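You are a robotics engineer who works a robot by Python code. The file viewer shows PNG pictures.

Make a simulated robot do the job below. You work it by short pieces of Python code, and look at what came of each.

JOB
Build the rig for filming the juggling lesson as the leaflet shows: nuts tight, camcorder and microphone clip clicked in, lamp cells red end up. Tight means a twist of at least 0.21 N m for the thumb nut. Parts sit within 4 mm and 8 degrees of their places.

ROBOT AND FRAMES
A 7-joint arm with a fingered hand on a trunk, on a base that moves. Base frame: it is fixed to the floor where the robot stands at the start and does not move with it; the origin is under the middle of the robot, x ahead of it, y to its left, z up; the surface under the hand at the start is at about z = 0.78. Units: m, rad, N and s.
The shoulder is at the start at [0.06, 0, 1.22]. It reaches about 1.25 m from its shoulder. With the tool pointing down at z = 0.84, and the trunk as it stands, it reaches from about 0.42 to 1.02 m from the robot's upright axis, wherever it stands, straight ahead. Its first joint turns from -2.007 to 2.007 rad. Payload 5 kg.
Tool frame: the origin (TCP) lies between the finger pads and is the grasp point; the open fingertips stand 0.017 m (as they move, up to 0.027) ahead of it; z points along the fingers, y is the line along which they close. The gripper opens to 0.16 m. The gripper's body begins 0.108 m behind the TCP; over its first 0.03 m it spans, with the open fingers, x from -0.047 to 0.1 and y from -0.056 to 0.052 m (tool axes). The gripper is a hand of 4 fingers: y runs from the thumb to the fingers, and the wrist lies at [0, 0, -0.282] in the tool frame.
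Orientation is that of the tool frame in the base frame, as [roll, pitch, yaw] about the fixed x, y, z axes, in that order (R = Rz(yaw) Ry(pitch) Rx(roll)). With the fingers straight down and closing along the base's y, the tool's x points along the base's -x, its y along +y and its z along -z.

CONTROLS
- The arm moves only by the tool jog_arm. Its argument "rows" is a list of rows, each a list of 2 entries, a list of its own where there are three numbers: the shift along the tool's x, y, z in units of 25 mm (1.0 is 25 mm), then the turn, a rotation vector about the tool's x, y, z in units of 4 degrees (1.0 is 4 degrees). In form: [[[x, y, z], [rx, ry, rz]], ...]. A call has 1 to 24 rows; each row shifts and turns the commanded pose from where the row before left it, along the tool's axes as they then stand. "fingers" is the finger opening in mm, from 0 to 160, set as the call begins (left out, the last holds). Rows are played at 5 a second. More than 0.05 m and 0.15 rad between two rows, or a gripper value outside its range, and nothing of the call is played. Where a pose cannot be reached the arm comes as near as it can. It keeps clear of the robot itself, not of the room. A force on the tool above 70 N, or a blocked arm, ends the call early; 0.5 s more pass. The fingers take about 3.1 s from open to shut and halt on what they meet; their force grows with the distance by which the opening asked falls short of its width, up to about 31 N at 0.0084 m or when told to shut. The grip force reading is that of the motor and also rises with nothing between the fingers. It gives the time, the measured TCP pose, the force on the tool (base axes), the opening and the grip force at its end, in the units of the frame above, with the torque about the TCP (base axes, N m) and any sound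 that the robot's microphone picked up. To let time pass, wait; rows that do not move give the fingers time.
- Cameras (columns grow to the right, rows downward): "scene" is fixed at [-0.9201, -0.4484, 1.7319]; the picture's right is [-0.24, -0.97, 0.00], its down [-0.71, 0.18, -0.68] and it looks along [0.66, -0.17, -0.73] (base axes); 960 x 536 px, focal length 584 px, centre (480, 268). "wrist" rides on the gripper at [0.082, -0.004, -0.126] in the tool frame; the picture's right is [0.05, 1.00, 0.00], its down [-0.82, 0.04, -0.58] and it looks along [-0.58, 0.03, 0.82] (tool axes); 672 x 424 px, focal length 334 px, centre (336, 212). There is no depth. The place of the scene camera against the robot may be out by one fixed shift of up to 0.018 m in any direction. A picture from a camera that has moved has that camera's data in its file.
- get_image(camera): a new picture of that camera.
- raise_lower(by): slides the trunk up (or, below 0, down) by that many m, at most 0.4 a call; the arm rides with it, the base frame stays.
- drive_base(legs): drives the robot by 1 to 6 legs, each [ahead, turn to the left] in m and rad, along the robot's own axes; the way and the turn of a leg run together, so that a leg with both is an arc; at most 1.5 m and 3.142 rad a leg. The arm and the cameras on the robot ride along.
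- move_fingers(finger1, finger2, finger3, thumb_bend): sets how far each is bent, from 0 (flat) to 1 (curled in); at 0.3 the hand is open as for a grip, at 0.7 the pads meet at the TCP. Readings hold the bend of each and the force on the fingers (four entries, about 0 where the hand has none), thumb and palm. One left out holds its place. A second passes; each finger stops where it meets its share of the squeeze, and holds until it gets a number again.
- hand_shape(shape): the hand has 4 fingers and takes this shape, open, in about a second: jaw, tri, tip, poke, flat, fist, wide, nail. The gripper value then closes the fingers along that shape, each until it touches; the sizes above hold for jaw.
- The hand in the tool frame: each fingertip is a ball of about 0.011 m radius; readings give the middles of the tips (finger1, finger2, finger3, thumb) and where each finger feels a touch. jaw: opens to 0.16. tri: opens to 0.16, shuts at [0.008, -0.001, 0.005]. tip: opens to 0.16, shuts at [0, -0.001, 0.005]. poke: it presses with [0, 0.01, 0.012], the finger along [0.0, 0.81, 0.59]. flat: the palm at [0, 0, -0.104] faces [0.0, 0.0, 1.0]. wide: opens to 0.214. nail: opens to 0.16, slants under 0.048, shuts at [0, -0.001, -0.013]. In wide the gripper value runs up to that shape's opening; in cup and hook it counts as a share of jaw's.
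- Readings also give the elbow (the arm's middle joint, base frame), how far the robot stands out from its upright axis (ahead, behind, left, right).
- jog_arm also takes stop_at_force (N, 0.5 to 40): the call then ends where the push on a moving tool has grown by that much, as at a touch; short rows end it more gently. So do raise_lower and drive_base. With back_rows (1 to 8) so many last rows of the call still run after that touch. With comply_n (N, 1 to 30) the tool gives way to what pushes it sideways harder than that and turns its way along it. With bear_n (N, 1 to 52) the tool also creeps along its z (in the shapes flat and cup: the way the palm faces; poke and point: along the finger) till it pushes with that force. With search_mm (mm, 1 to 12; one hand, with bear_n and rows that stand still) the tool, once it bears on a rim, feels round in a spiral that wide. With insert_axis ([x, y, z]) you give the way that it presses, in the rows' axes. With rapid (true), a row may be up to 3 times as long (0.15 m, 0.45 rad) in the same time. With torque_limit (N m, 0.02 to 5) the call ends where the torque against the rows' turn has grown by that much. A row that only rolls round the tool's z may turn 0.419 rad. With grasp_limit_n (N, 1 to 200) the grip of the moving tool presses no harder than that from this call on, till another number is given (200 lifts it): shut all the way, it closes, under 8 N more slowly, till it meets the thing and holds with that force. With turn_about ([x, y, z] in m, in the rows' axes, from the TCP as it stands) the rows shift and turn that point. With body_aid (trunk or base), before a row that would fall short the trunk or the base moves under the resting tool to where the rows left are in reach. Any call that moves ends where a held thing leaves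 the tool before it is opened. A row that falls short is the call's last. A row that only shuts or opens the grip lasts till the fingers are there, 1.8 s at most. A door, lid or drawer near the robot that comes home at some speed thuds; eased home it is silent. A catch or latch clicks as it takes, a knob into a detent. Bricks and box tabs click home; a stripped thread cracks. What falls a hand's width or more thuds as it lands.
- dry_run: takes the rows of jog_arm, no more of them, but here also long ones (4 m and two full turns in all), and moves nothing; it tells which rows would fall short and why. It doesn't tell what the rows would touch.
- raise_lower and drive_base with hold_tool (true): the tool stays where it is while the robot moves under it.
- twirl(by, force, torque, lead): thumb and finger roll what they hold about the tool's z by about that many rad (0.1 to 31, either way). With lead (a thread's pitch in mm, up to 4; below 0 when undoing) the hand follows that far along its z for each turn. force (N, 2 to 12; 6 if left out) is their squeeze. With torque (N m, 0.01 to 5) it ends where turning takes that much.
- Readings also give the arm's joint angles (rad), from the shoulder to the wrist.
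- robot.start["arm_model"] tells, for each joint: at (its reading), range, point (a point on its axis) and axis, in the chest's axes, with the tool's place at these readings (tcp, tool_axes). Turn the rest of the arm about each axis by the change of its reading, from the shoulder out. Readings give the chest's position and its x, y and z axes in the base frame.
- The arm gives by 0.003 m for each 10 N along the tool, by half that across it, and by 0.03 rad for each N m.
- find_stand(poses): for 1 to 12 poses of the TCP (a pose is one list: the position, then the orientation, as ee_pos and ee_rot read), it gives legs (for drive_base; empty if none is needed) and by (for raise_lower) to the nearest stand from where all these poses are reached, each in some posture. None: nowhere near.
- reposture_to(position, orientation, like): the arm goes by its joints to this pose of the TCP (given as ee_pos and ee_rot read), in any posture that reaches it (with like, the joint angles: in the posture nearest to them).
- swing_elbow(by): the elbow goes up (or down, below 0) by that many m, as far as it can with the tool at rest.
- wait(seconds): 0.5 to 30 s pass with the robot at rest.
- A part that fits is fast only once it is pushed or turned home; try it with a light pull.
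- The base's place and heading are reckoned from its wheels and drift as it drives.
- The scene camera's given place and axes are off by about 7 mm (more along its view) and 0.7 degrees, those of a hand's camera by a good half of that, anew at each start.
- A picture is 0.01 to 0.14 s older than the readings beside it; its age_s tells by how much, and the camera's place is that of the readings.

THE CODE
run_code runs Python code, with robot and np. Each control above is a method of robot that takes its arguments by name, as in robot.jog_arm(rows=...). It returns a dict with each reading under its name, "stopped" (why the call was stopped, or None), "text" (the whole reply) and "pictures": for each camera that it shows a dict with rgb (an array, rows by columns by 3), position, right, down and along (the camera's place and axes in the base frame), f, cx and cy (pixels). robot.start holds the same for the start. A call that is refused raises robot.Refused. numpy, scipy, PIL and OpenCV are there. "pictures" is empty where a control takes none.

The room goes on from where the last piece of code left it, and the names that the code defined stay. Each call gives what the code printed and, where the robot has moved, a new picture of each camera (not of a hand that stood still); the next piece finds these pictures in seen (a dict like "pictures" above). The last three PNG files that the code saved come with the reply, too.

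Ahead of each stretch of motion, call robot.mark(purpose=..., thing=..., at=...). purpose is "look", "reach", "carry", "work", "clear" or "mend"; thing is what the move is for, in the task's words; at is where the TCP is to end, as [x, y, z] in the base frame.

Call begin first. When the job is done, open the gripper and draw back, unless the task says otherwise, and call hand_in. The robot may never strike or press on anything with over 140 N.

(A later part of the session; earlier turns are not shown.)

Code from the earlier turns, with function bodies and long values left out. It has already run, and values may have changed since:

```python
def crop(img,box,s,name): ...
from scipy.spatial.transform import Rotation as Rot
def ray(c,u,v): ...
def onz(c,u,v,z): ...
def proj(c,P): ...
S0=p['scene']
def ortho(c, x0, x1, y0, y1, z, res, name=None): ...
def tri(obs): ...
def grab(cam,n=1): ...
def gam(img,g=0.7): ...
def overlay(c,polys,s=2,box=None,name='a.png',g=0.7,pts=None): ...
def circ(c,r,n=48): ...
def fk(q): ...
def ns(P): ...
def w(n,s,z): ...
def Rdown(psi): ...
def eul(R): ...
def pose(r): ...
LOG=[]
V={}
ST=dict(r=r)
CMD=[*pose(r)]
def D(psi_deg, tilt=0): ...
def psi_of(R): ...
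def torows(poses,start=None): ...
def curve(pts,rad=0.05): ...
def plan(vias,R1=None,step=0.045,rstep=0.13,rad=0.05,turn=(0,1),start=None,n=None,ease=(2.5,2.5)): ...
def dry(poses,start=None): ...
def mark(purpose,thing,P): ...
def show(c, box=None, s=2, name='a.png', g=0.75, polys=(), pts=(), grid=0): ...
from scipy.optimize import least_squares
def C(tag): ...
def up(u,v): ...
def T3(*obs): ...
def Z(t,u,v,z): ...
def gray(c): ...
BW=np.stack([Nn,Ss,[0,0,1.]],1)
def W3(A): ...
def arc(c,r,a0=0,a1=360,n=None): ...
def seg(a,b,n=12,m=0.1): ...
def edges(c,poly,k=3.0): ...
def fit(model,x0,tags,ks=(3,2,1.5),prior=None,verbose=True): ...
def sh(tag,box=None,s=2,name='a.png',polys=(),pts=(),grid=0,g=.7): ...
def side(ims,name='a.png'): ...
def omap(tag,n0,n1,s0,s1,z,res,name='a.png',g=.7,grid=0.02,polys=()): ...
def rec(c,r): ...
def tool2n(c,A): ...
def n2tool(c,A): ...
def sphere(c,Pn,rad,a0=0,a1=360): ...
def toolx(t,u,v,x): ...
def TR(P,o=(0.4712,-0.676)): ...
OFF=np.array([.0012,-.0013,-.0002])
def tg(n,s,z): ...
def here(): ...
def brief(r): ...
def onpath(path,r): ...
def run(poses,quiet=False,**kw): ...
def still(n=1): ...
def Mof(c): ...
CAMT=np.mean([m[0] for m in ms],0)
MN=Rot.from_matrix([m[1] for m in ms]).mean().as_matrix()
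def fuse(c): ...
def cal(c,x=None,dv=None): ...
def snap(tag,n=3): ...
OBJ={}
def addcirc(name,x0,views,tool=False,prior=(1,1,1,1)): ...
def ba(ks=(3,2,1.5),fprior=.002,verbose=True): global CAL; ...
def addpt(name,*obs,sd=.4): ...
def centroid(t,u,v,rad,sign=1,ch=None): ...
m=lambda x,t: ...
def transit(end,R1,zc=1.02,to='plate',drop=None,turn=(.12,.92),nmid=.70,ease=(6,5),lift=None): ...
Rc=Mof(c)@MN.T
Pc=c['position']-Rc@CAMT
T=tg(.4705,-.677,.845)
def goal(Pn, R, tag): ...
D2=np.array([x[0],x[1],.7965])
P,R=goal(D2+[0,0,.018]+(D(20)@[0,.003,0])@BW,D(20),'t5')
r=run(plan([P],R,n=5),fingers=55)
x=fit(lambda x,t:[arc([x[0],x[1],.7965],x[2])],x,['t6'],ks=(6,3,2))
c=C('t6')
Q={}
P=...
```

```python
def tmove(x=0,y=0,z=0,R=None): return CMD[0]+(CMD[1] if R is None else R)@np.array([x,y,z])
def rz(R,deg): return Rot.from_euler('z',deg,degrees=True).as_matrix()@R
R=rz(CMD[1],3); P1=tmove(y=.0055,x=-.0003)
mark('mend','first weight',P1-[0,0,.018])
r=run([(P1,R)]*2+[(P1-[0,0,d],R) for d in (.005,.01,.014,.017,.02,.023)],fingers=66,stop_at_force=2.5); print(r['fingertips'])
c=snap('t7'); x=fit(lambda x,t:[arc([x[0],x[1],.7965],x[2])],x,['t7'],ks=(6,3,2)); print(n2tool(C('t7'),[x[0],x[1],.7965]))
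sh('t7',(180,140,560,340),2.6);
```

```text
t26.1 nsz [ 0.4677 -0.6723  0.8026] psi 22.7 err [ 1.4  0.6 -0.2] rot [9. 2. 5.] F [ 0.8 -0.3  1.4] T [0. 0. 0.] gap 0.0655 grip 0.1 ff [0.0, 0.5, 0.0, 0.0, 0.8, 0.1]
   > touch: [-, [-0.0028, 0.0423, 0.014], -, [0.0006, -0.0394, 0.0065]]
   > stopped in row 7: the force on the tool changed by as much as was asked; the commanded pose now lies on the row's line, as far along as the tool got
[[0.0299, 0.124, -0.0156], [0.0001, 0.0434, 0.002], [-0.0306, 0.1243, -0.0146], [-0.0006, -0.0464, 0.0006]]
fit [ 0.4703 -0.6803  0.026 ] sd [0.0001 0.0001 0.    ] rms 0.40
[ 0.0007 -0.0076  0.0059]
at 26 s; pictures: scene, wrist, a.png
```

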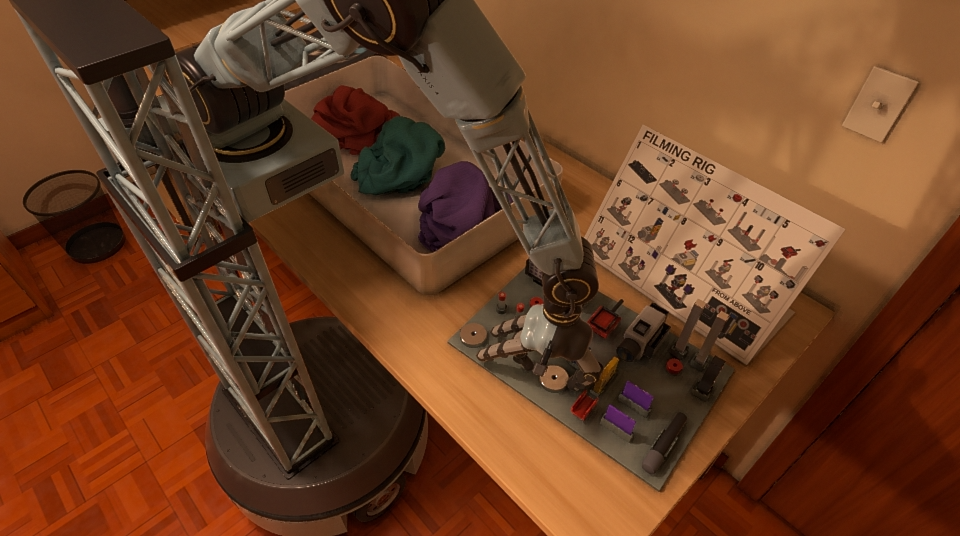

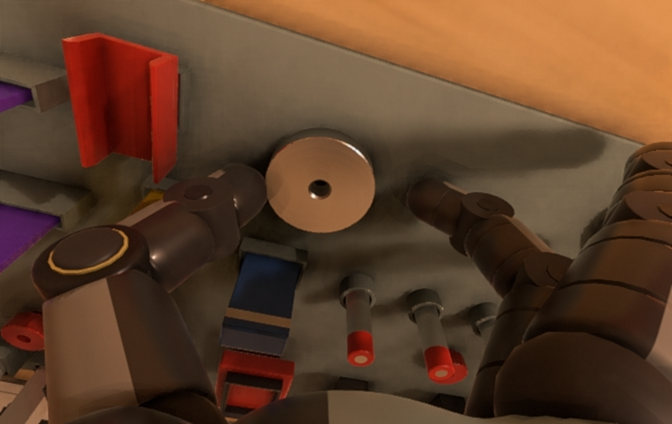

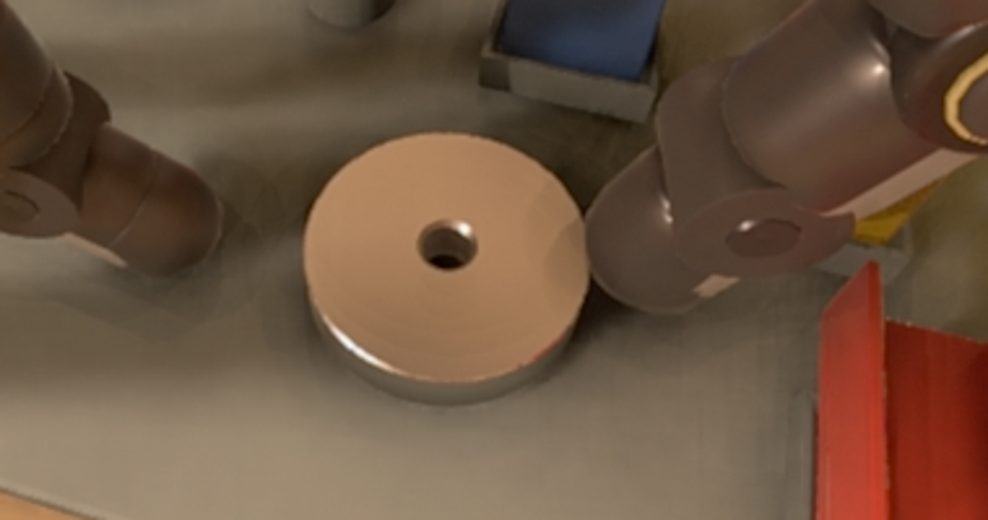

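```python
R=CMD[1]; P1=tmove(y=.0145,x=.0005)+[0,0,.0004]
mark('mend','first weight',P1)
P2=P1+R@np.array([0,-.0062,0])
r=run(plan([P1],R,n=4)+[(P1,R),((P1+P2)/2,R),(P2,R)])
c=snap('t8'); x=fit(lambda x,t:[arc([x[0],x[1],.7965],x[2])],[x[0]-.005,x[1]+.0115,.026],['t8'],ks=(8,4,2)); print(n2tool(C('t8'),[x[0],x[1],.7965]),r['fingertips'])
sh('t8',(180,140,560,340),2.2,polys=[arc([x[0],x[1],.7965],x[2])]);
```

```text
t28.0 nsz [ 0.4625 -0.6639  0.8032] psi 22.7 err [-0.1  1.6 -0.1] rot [9. 2. 5.] F [ 0.1 -0.4 -0.3] T [-0.02  0.    0.04] gap 0.0654 grip 0.1 ff [0.0, 0.0, 0.1, 0.0, 0.0, 0.0]
fit [ 0.4637 -0.6675  0.0261] sd [0.0001 0.0001 0.    ] rms 0.25
[ 0.0003 -0.0036  0.0074] [[0.0299, 0.124, -0.0156], [0.0002, 0.0441, 0.002], [-0.0306, 0.1243, -0.0146], [-0.0002, -0.0445, -0.0004]]
at 28 s; pictures: scene, wrist, a.png
```

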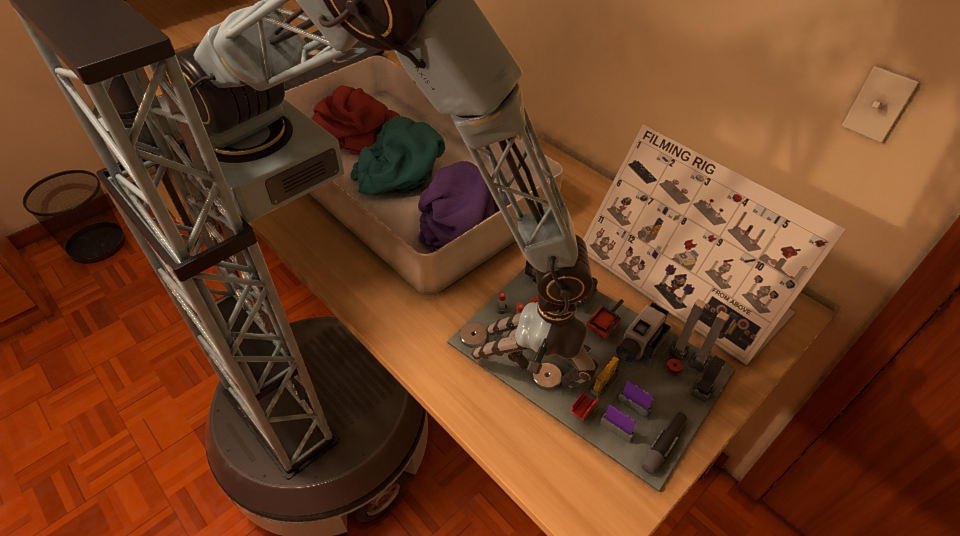

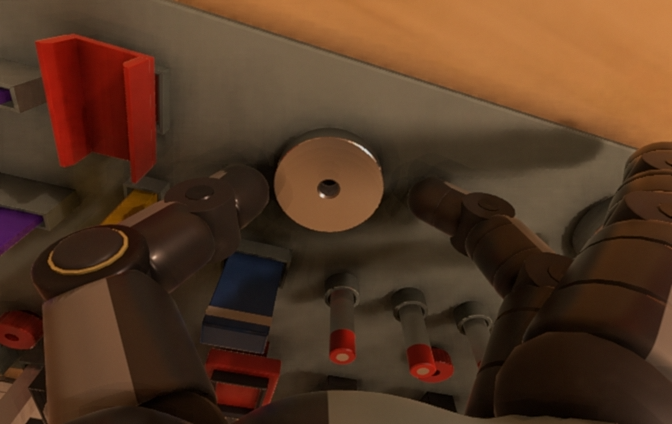

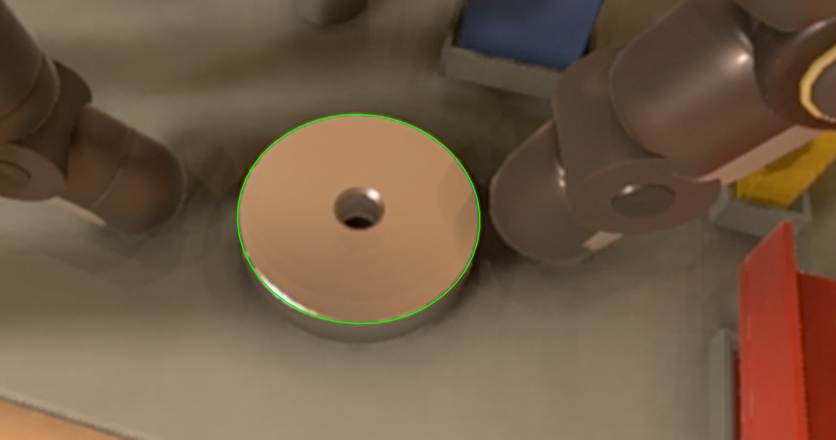

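```python
R=CMD[1]; P1=tmove(y=-.003,x=.0003)
mark('mend','first weight',P1-[0,0,.012])
r=run([(P1,R)]+[(P1-[0,0,d],R) for d in (.003,.006,.008,.010,.012)],fingers=53,stop_at_force=4); print(r['fingertips'])
P1=CMD[0].copy()
r=run([(P1-[0,0,d],R) for d in (.001,.002,.003,.003,.003)],fingers=0,grasp_limit_n=4); print(r['fingertips'])
c=snap('t9'); sh('t9',(200,140,480,300),3.5);
```

```text
t29.7 nsz [ 0.4634 -0.6687  0.7915] psi 22.7 err [-0.  -0.4  0.2] rot [11.  2.  5.] F [ 0.7 -0.4  4.4] T [-0.01 -0.03  0.05] gap 0.0523 grip 0.0 ff [0.0, 0.9, 0.0, 0.0, 2.0, 0.0]
   > touch: [-, [-0.0018, 0.0326, 0.0027], -, [-0.0023, -0.0335, 0.0027]]
[[0.03, 0.122, -0.0132], [0.0002, 0.0371, -0.0076], [-0.03, 0.124, -0.0151], [0.0004, -0.0388, -0.0114]]
t31.2 nsz [ 0.4651 -0.6655  0.7891] psi 22.8 err [1.6 2.9 0.8] rot [-7.  3.  3.] F [-0.5  0.6  4.9] T [0.53 0.19 0.06] gap 0.0474 grip 4.2 ff [2.2, 3.0, 3.0, 0.0, 3.1, 0.0]
   > mean force: [1.03, 1.3, 2.93]
   > touch: [[0.0298, 0.1145, 0.0031], [-0.0009, 0.0249, -0.0095], [-0.0301, 0.1128, 0.0026], [0.0005, -0.0259, -0.01]]
[[0.0295, 0.1137, -0.0066], [-0.0006, 0.0341, -0.0106], [-0.0298, 0.1129, -0.0058], [0.0006, -0.0363, -0.013]]
at 31 s; pictures: scene, wrist, a.png
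```

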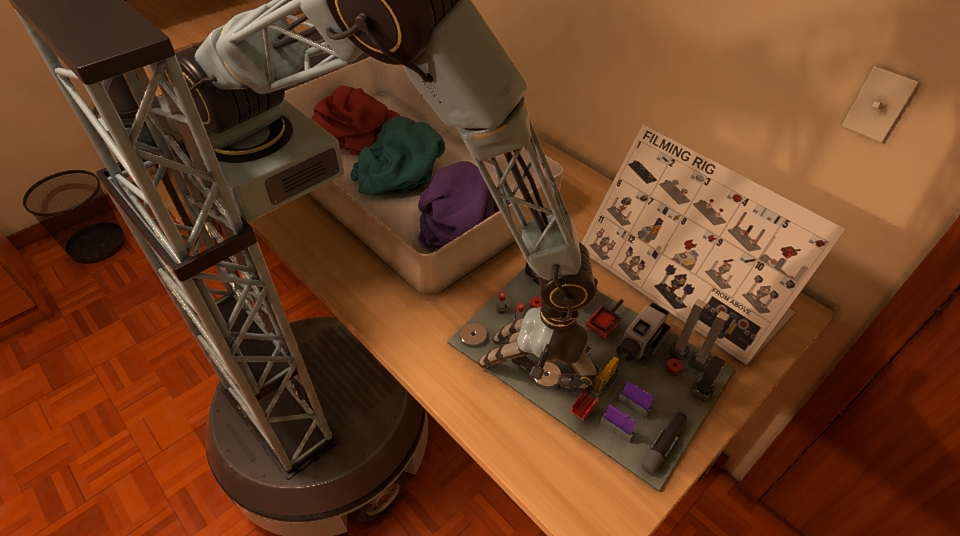

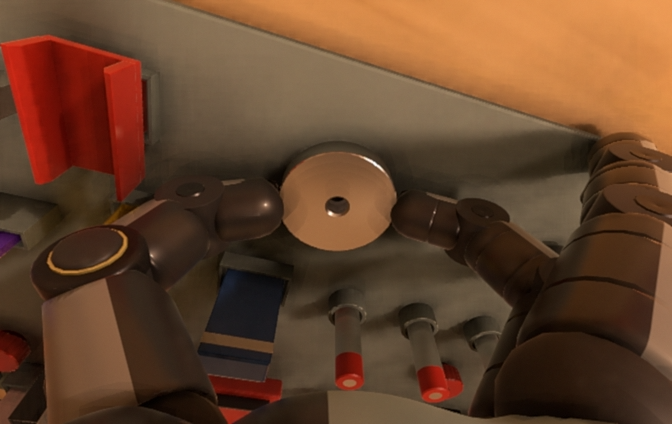

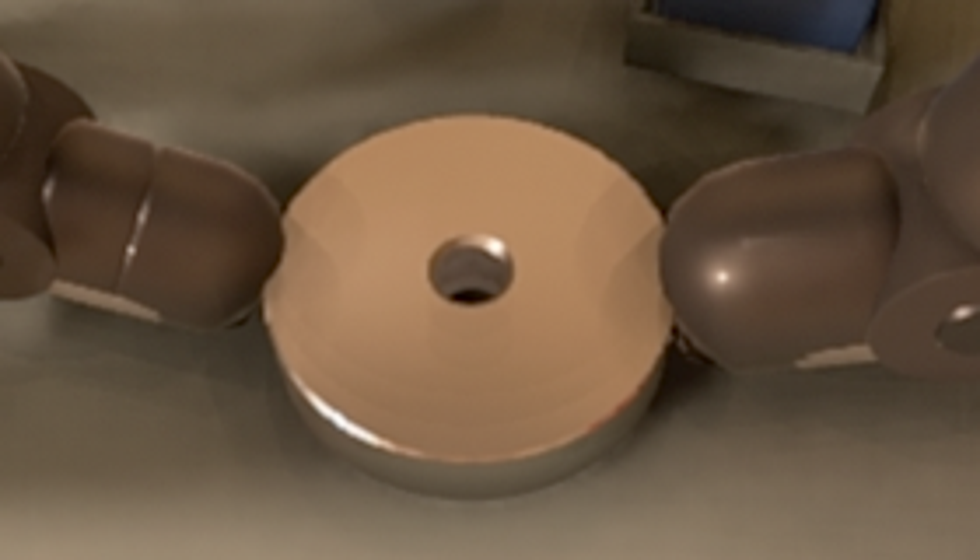

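```python
R=CMD[1]; P1=CMD[0].copy()
mark('carry','first weight',P1+[0,0,.04])
r=run([(P1+[0,0,d],R) for d in (0,0,.002,.006,.013,.021,.03,.04)],fingers=0,grasp_limit_n=13); print(r['fingertips'])
c=snap('t10'); sh('t10',(200,140,480,300),3);
```

```text
t33.3 nsz [ 0.4645 -0.669   0.8293] psi 22.7 err [ 1.1 -0.6  1. ] rot [9. 4. 5.] F [ 0.8  0.2 -2.1] T [-0.01 -0.03  0.  ] gap 0.0387 grip 13.0 ff [0.0, 10.5, 0.1, 0.0, 10.4, 0.0]
   > touch: [-, [-0.002, 0.0246, -0.0015], -, [0.004, -0.0251, -0.0019]]
[[0.03, 0.0957, 0.0034], [0.0001, 0.031, -0.0113], [-0.0293, 0.0956, 0.0042], [0.0001, -0.034, -0.0139]]
at 33 s; pictures: scene, wrist, a.png
```

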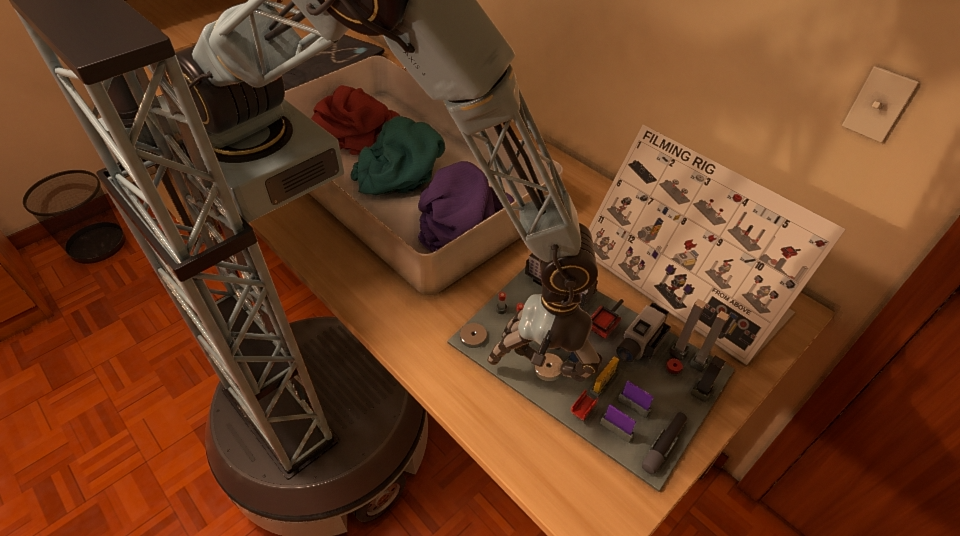

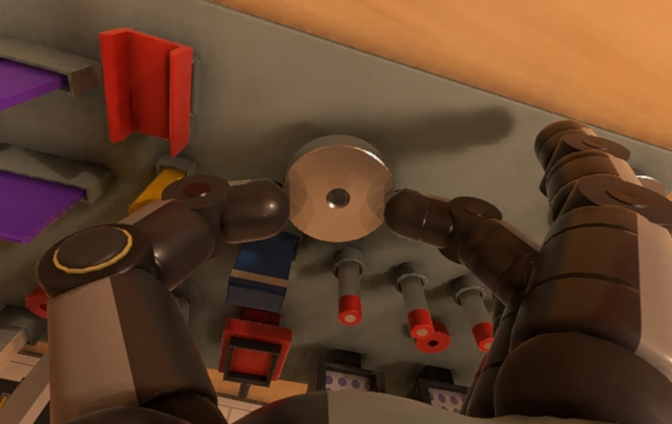

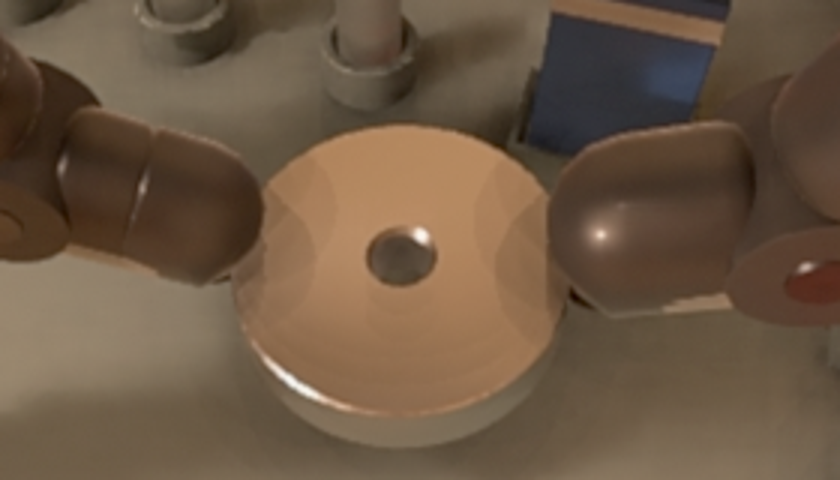

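```python
def tcirc(x,r,a0=0,a1=360,dz=0):
    R=Rot.from_rotvec([x[3],x[4],0]).as_matrix(); return arc([0,0,dz],r,a0,a1)@R.T+x[:3]
def inhand(tag,x0,r=.0261,arcs=((-65,65),(130,230)),ks=(6,3,2),pt=.1):
    return fit(lambda x,t:[tool2n(C(t),tcirc(x,r,*a)) for a in arcs],x0,[tag],ks=ks,prior=[.01,.01,.01,pt,pt])
a=inhand('t9',[0,0,-.008,0,0]); b=inhand('t10',[0,0,-.004,0,0])
r=robot.wait(seconds=1.5); ST['r']=r; brief(r)
c=snap('t11'); b=inhand('t11',b)
sh('t11',(250,160,420,300),4,polys=[tool2n(C('t11'),tcirc(b,.0261)),tool2n(C('t11'),tcirc(b,.0261,-70,70,.0105))]);
```

```text
fit [-0.0004  0.0007 -0.0058  0.0255 -0.0159] sd [0.0003 0.0001 0.0006 0.0071 0.0095] rms 0.17
fit [-0.0002  0.001   0.0006  0.0349 -0.0159] sd [0.0004 0.0001 0.0007 0.0074 0.0119] rms 0.23
t34.8 nsz [ 0.4645 -0.6691  0.8295] psi 22.7 err [ 1.  -0.7  1.2] rot [9. 3. 5.] F [ 0.   0.1 -1.7] T [-0.03 -0.01 -0.01] gap 0.0387 grip 12.4 ff [0.0, 10.7, 0.1, 0.1, 10.5, 0.0]
   > mean force: [0.36, -0.16, -1.78]
   > touch: [-, [-0.0017, 0.0252, -0.0008], -, [0.0047, -0.0248, -0.0018]]
fit [-0.0002  0.001   0.0007  0.0363 -0.0177] sd [0.0004 0.0001 0.0007 0.0074 0.012 ] rms 0.22
at 35 s; pictures: scene, wrist, a.png
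```

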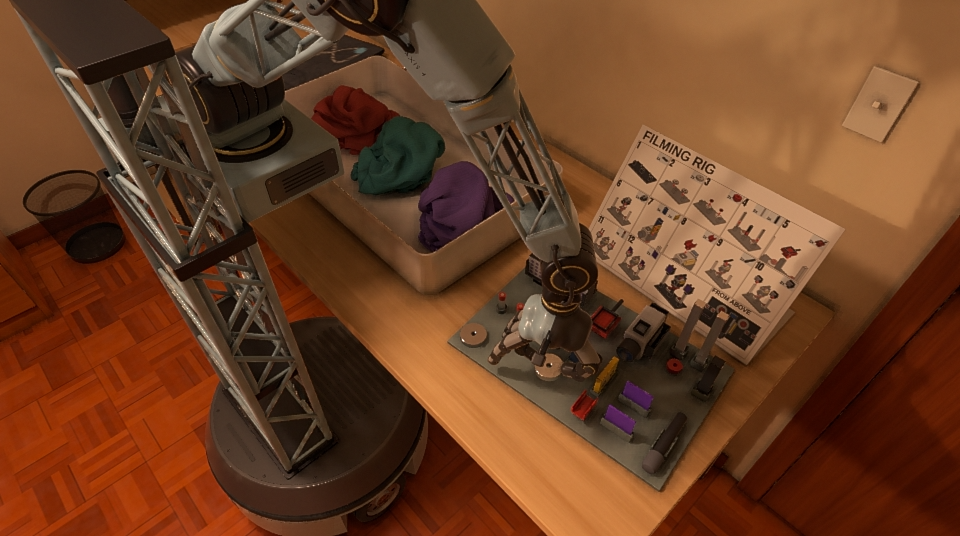

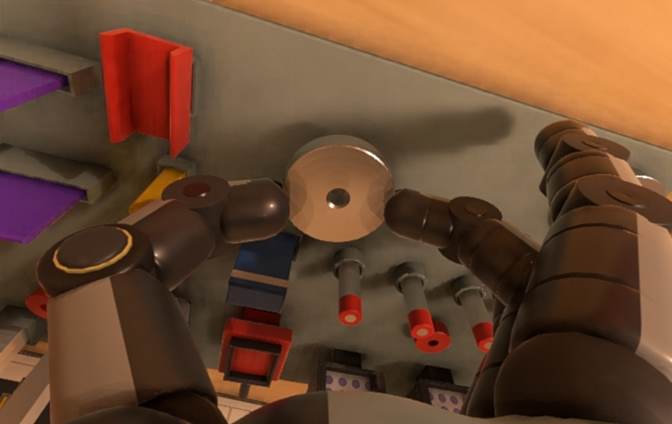

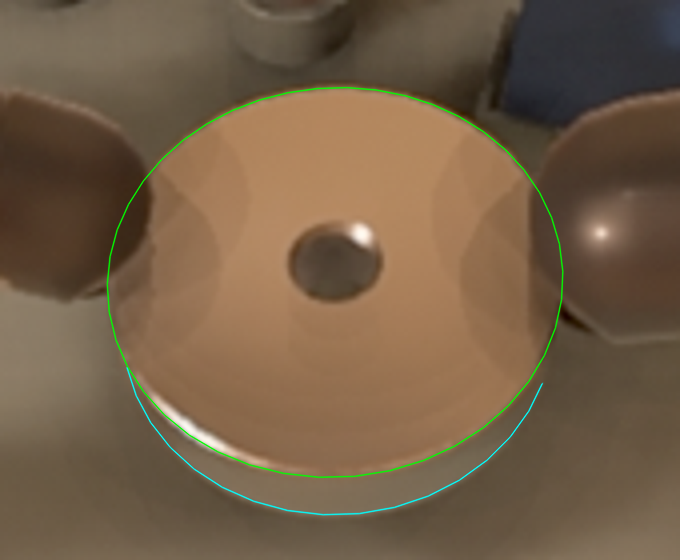

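```python
def split(pl_vias,R1,rads,turn=(.1,.95),step=.047,ease=(3,3)):
    # one path, played as two eased halves (a call holds 24 rows)
    P0,R0=CMD; Cc,s=curve([P0]+list(pl_vias),rads); L=s[-1]; rv=Rot.from_matrix(R0.T@R1).as_rotvec(); out=[]
    for h in range(2):
        for N in range(6,25):
            k=np.arange(N)+.5; e=(ease[0],1.6) if h==0 else (1.6,ease[1])
            v=np.minimum(1,np.minimum((k+.25)/e[0],(N-k+.25)/e[1])); u=(h+np.cumsum(v)/v.sum())/2
            if v.max()/v.sum()*L/2<=step: break
        f=np.clip((u-turn[0])/(turn[1]-turn[0]),0,1)
        out.append([(np.array([np.interp(a*L,s,Cc[:,j]) for j in range(3)]),R0@Rot.from_rotvec(rv*b).as_matrix()) for a,b in zip(u,f)])
    return out
OFF=np.array([.0005,0,0])
a=ns(CMD[0]); T=tg(.41,.555,.955)
hs=split([w(a[0],a[1],.985),w(.70,-.36,.99),w(.70,.17,.99),w(.47,.49,.985),T],D(-85),[.09,.25,.25,.06])
print([len(h) for h in hs])
dr=robot.dry_run(rows=torows(hs[0][1::2]+hs[1][::-1][::2][::-1])); print(dr['text'].split('\n')[0])
# rim of the tub from the two scene views of its corner
print(ns(onz(S0,430,295,.783)),[ns(onz(S0,422,256,z)) for z in (.90,.92,.94)])
```

```text
[18, 18]
every row is in reach
[ 0.4181 -0.3627  0.783 ] [array([ 0.4133, -0.3552,  0.9   ]), array([ 0.4022, -0.3712,  0.92  ]), array([ 0.3911, -0.3873,  0.94  ])]
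at 35 s; pictures: scene, wrist
```

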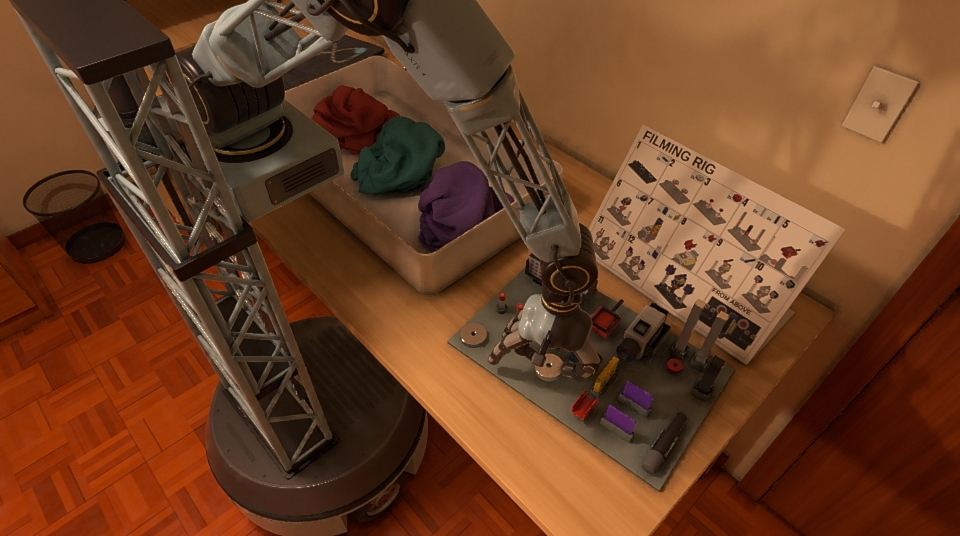

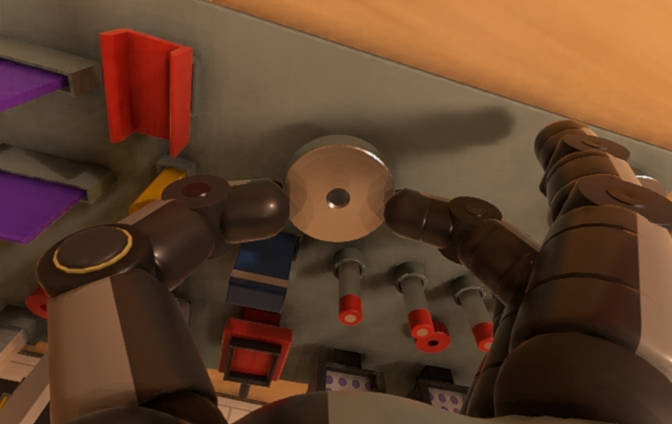

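```python
mark('carry','first weight',T)
for h in hs:
    r=run(h)
    if r['stopped']: break
print(r['joint angles'],r['chest position'])
c=snap('p1'); sh('p1',s=1.9,g=.55,grid=50);
```

```text
t38.9 nsz [ 0.7017 -0.1045  0.9852] psi -28.1 err [ 1.7  2.5 -4.8] rot [ 6. -6.  4.] F [ 0.4  0.  -1. ] T [ 0.01  0.02 -0.02] gap 0.0388 grip 13.3 ff [0.0, 11.0, 0.0, 0.0, 10.9, 0.0]
   > touch: [-, [0.0, 0.0256, -0.0002], -, [0.001, -0.0256, -0.0011]]
t43.0 nsz [0.4131 0.5565 0.9452] psi -85.0 err [ 3.6  1.5 -9.8] rot [-1. -2. -1.] F [ 0.4  0.8 -1.4] T [0.04 0.   0.02] gap 0.0388 grip 12.8 ff [0.0, 10.7, 0.0, 0.0, 10.7, 0.0]
   > touch: [-, [-0.0003, 0.0244, -0.0012], -, [0.0013, -0.0259, -0.0017]]
[-1.265, 0.71, 0.005, 1.787, -0.009, 0.644, 1.236] [0.0046, -0.2067, 1.2204]
at 43 s; pictures: scene, wrist, a.png
```

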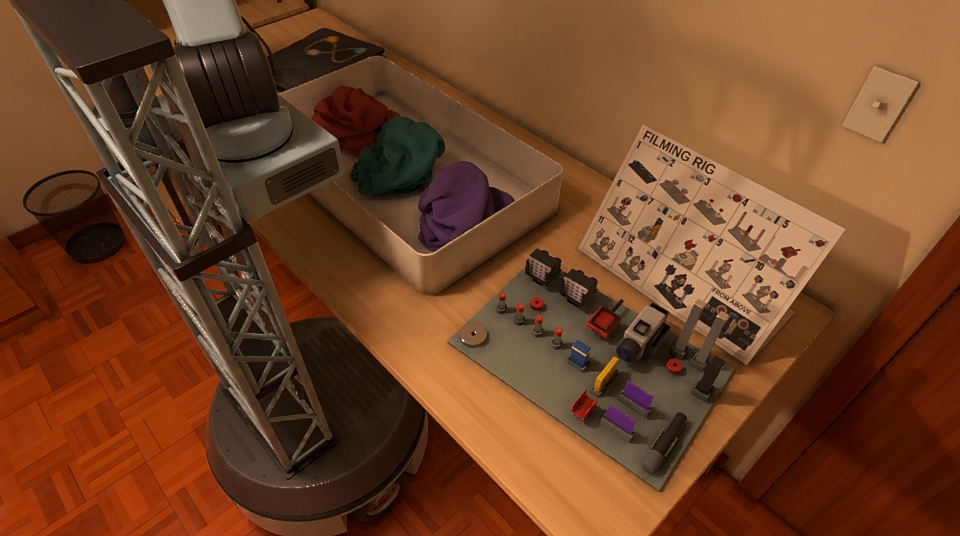

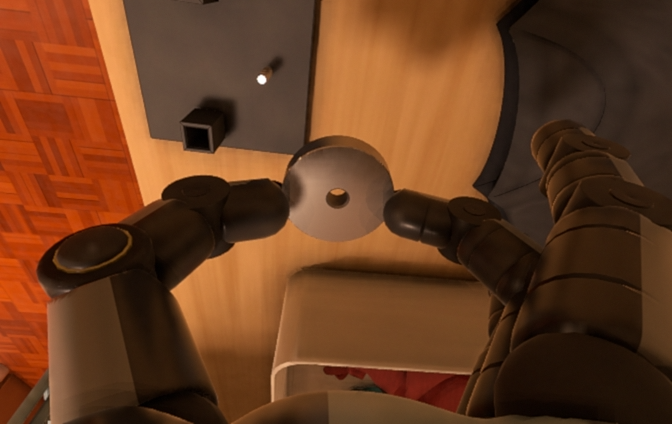

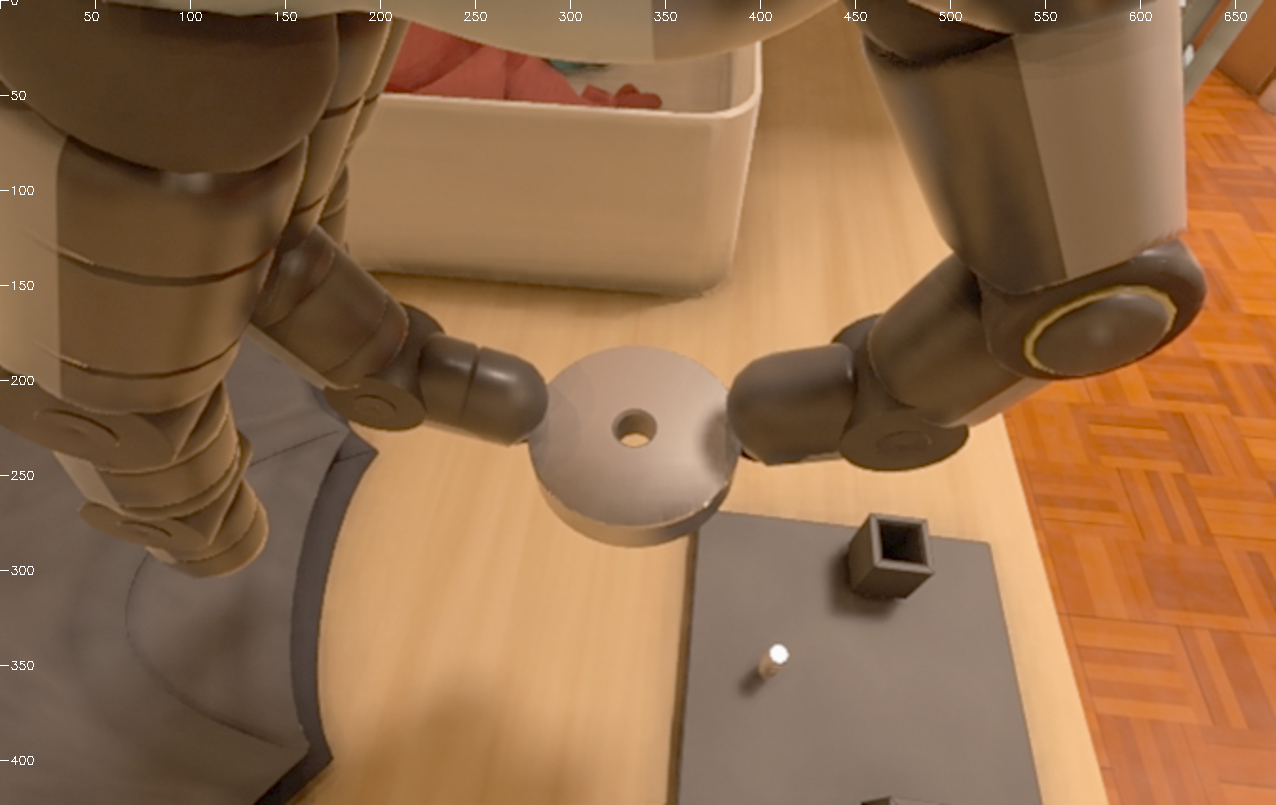

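```python
def refit(k,apply=True):
    L=[(cm,pose(rr)) for cm,rr in LOG[-k:] if abs(rr['contact_force'][2])<3.5]; c0=CMD[0].copy()
    def res(g):
        G=Rot.from_rotvec(g[:3]); return np.concatenate([np.r_[(G.apply(cm[0]-c0)+c0+g[3:]-m[0])/.001,(G*Rot.from_matrix(cm[1]@m[1].T)).as_rotvec()/.005] for cm,m in L])
    s=least_squares(res,np.zeros(6)); g=s.x; print('G rot',ns(g[:3])*1e3,'shift',ns(g[3:])*1e3); print(np.round(s.fun.reshape(-1,6)*[1,1,1,5,5,5],1)[-6:])
    if apply:
        G=Rot.from_rotvec(g[:3]); f=lambda cm:(G.apply(cm[0]-c0)+c0+g[3:],G.as_matrix()@cm[1])
        for i in range(len(LOG)-k,len(LOG)): LOG[i]=(f(LOG[i][0]),LOG[i][1])
        CMD[:]=f(CMD); return f
print(len(LOG)); f=refit(10); V['p1']['cmd']=f(V['p1']['cmd']); OFF=np.zeros(3)
b=inhand('p1',b)
sh('p1',(350,255,550,424),5.5,g=.5,grid=20);
```

```text
15
G rot [-8.6094 -1.2832 -2.4499] shift [  3.3413   1.7262 -10.1184]
[[ 0.3  0.  -0.2  4.4 -1.  -1.9]
 [-0.7  0.7  0.8  1.2 -0.2  2.5]
 [-0.8 -1.1  0.6  1.2 -0.2  2.5]
 [ 0.8  1.1 -0.5 -0.1 -1.7  2.5]
 [-1.  -0.5  0.8  0.5  1.1  1.7]
 [ 0.   0.3 -0.3 -3.7  5.6 -3. ]]
fit [ 0.      0.0003 -0.0004 -0.0024  0.0236] sd [0.0006 0.0001 0.0011 0.009  0.0168] rms 0.53
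at 43 s; pictures: a.png
```

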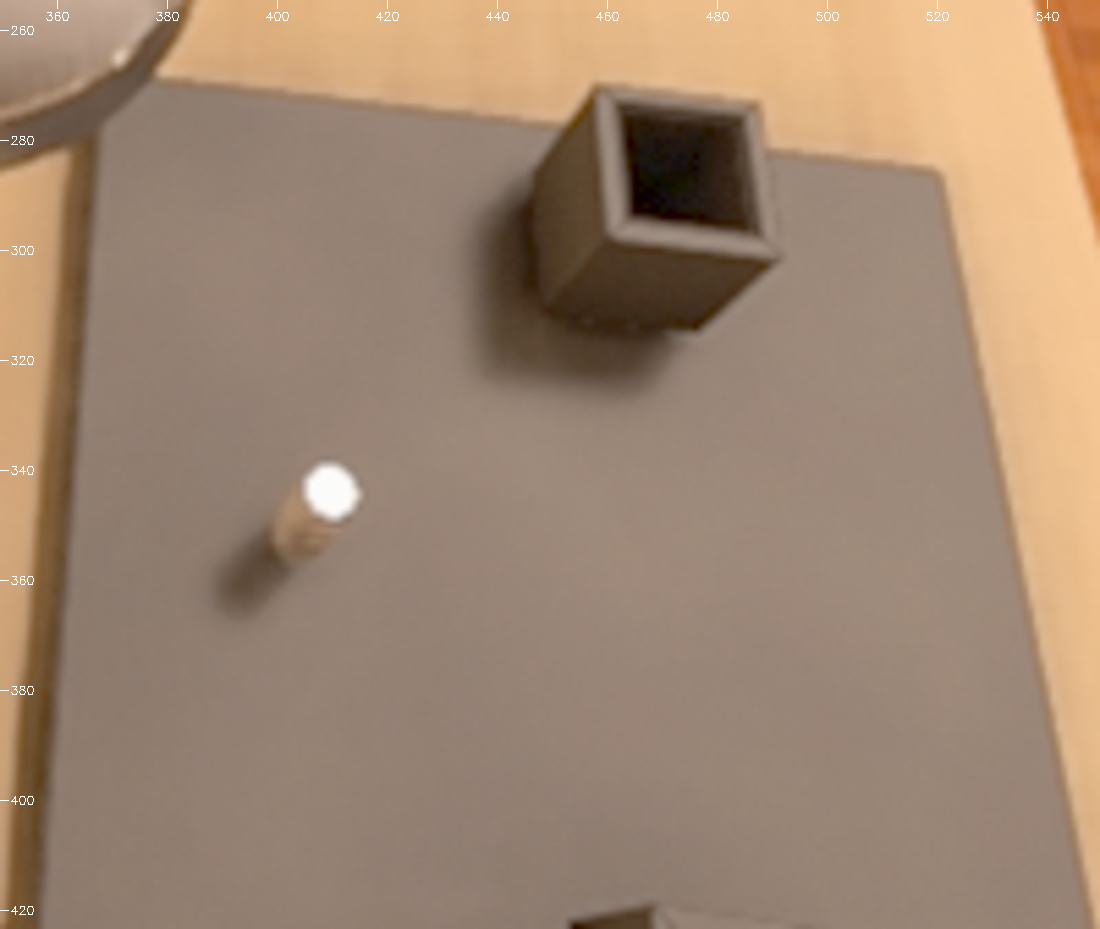

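```python
for z in (.79,): print('base',Z('p1',404,352,z),'corner',Z('p1',520.5,285.5,z),Z('p1',548.5,421,z),Z('p1',380,269,z),Z('p1',367.5,280,z),Z('p1',357,420,z),'sock',Z('p1',449,312,z),Z('p1',476,314.5,z))
for z in (.81,.815,.82): print('top',Z('p1',409.7,343.7,z))
for z in (.82,.825,.83): print('socktop',Z('p1',460.5,298.5,z),Z('p1',491.5,301.5,z),Z('p1',458,270,z))
s0=Z('p1',404,352,.79)
T=w(s0[0],s0[1]-.028,.865)
mark('carry','first weight',T)
r=run(plan([T],D(-88),step=.03))
c=snap('p2'); sh('p2',(230,160,560,424),3.2,g=.5,grid=20);
```

```text
base [0.3539 0.5677 0.79  ] corner [0.2514 0.4955 0.79  ] [0.2492 0.5999 0.79  ] [0.3779 0.4978 0.79  ] [0.3884 0.5104 0.79  ] [0.3863 0.6192 0.79  ] sock [0.3165 0.5295 0.79  ] [0.2937 0.5283 0.79  ]
top [0.3531 0.566  0.81  ]
top [0.354  0.5674 0.815 ]
top [0.355  0.5687 0.82  ]
socktop [0.3159 0.5286 0.82  ] [0.292  0.5276 0.82  ] [0.3163 0.504  0.82  ]
socktop [0.3176 0.5308 0.825 ] [0.2942 0.5297 0.825 ] [0.3179 0.5067 0.825 ]
socktop [0.3193 0.5329 0.83  ] [0.2963 0.5319 0.83  ] [0.3196 0.5093 0.83  ]
t44.8 nsz [0.353  0.5396 0.8654] psi -88.2 err [-1.  -0.1  0.4] rot [1. 3. 3.] F [ 1.1  0.3 -1.4] T [ 0.03 -0.01  0.02] gap 0.0388 grip 13.1 ff [0.0, 10.8, 0.0, 0.1, 10.5, 0.0]
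   > touch: [-, [0.0, 0.0248, -0.0008], -, [0.0013, -0.0267, -0.0009]]
at 45 s; pictures: scene, wrist, a.png
```

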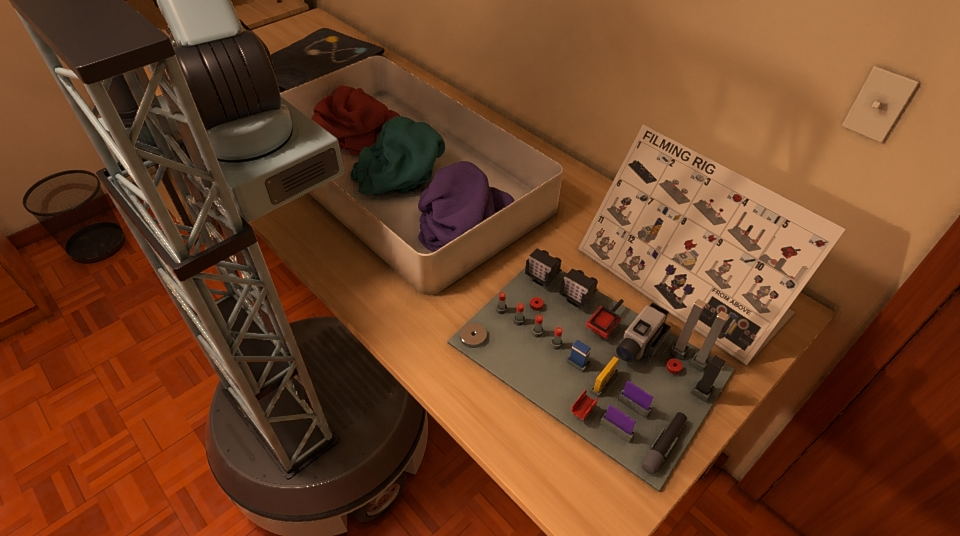

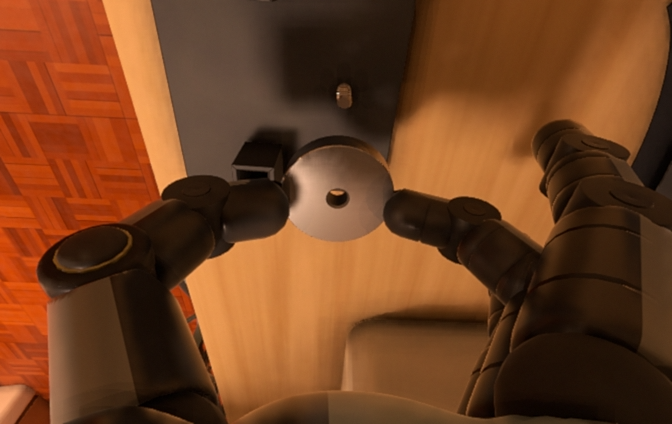

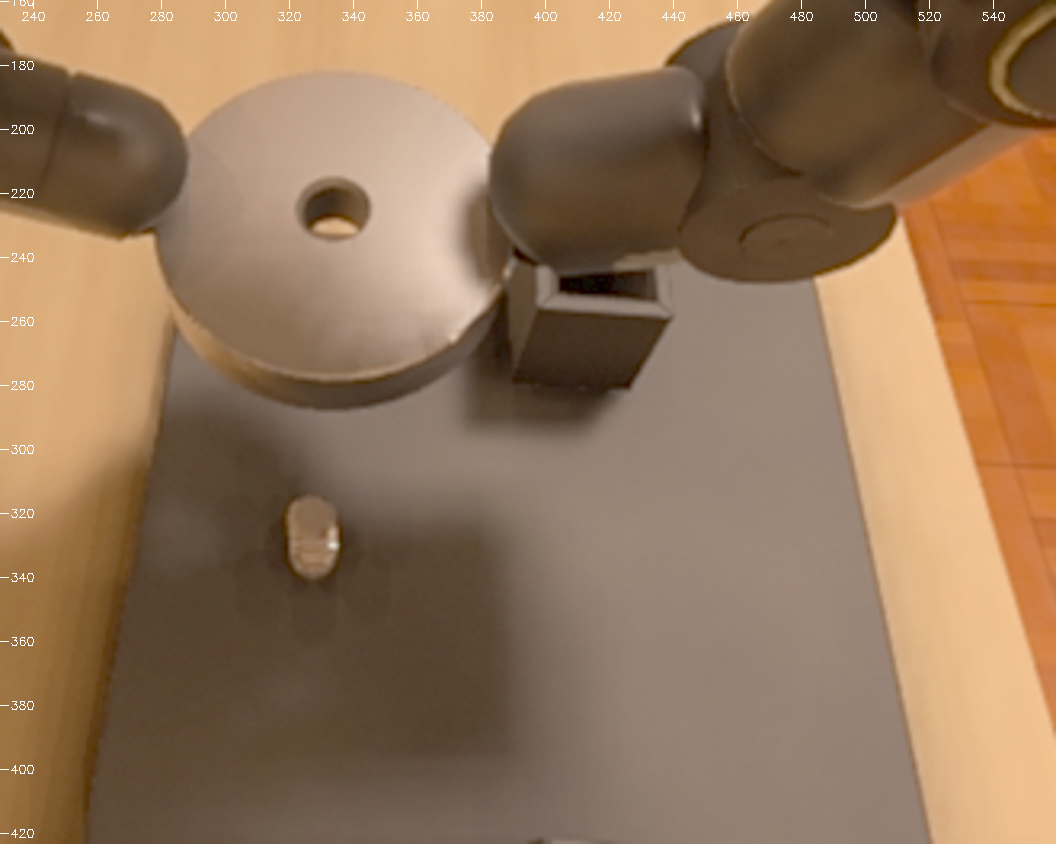

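```python
print('sock top',T3(('p1',460.3,298.3),('p2',397.5,256)),T3(('p1',491.5,301.5),('p2',440,258.3)))
print('sock bot',T3(('p1',449,312),('p2',390,279)),T3(('p1',476,314.5),('p2',426,281)))
def stud(x,t):
    if t=='p1': return [arc([x[0],x[1],x[2]],x[3]),arc([x[0],x[1],x[4]],x[3],-20,120)]
    return [arc([x[0],x[1],x[2]],x[3],190,350),arc([x[0],x[1],x[4]],x[3],10,170)]
P,e=T3(('p1',409.7,343.7),('p2',327.2,322.3)); print(P,e)
sR=fit(stud,[*P,.004,.791],['p1','p2'],ks=(2,1.5))
b=inhand('p2',b,pt=.02)
h=fit(lambda x,t:[tool2n(C(t),arc([x[0],x[1],-.0003],x[2]))],[0,0,.005],['p2'])
side([sh('p1',(sR[:3],22),9,None,stud(sR,'p1'),g=.5),sh('p2',(sR[:3],22),9,None,stud(sR,'p2'),g=.5),sh('p2',(tool2n(C('p2'),[0,0,0]),22),9,None,[tool2n(C('p2'),arc([h[0],h[1],-.0003],h[2]))])])
```

```text
sock top (array([0.318 , 0.5309, 0.8253]), [array([ 0.1, -0.2]), array([-0.2,  0.2])]) (array([0.2934, 0.529 , 0.823 ]), [array([ 0.1, -0.1]), array([-0.1,  0.1])])
sock bot (array([0.3178, 0.5312, 0.7939]), [array([ 0.1, -0.2]), array([-0.1,  0.3])]) (array([0.2935, 0.5282, 0.7892]), [array([ 0.1, -0.2]), array([-0.2,  0.3])])
[0.3541 0.568  0.815 ] [array([ 0.1, -0.9]), array([-0.2,  1.2])]
fit [0.3544 0.5683 0.8172 0.0033 0.7898] sd [0.0001 0.0002 0.0005 0.     0.0007] rms 0.38
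fit [-0.001   0.0007  0.0019  0.0062 -0.0194] sd [0.0004 0.0001 0.0007 0.0075 0.0112] rms 0.30
fit [-0.0005  0.0006  0.0051] sd [0.0001 0.0001 0.0001] rms 0.48
at 45 s; pictures: a.png
```

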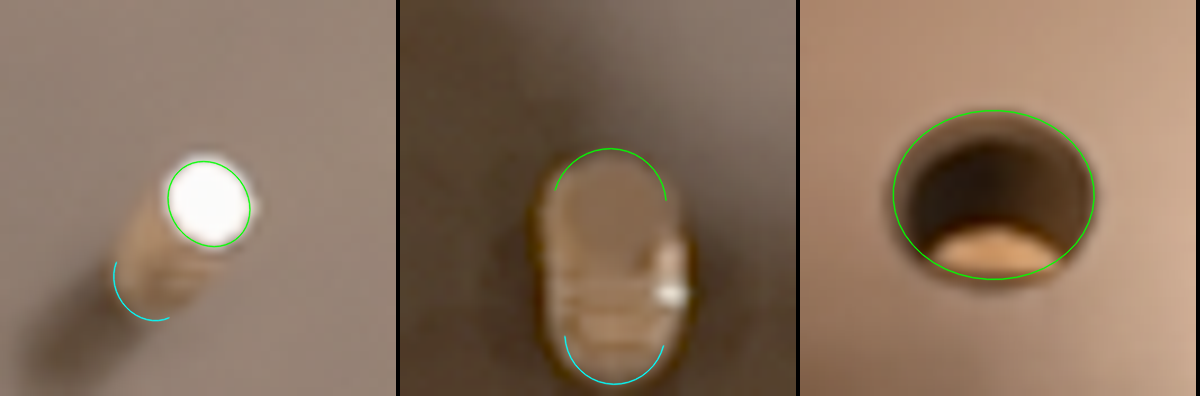

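```python
def place_goal(target,off,R,tag):
    # command so that tool-frame point `off` comes to `target` (nsz)
    return goal(np.array(target)-(R@np.array(off))@BW,R,tag)
P,R=place_goal([sR[0],sR[1],.8215],[-.0007,.0006,.011],D(-88),'p2')
mark('carry','first weight',P-[0,0,.03])
r=run(plan([P+[0,0,.012],P],R,step=.015,rad=.01,ease=(1,2)))
r=run([(P-[0,0,d],R) for d in (.004,.008,.012,.018,.024,.028,.032)],stop_at_force=2.5)
c=snap('p3'); sh('p3',(220,140,500,330),3.2,g=.5);
```

```text
t46.2 nsz [0.3553 0.5712 0.8338] psi -88.2 err [0.5 1.9 1.5] rot [2. 3. 5.] F [ 0.9 -0.2 -1.8] T [-0.04 -0.03  0.03] gap 0.0388 grip 12.4 ff [0.0, 10.7, 0.0, 0.0, 10.7, 0.0]
   > touch: [-, [0.0, 0.0255, -0.0012], -, [0.001, -0.0251, -0.0012]]
t47.4 nsz [0.3546 0.5698 0.8263] psi -88.2 err [-0.2  0.4 -0. ] rot [4. 3. 5.] F [-0.1 -1.1 -1.1] T [ 0.   -0.01 -0.01] gap 0.0384 grip 12.9 ff [0.0, 11.2, 0.1, 0.0, 11.8, 0.0]
   > touch: [-, [0.0002, 0.0247, -0.0007], -, [0.0009, -0.0262, -0.0015]]
   > stopped in row 4: the force on the tool changed by as much as was asked; the commanded pose now lies on the row's line, as far along as the tool got
at 47 s; pictures: scene, wrist, a.png
```

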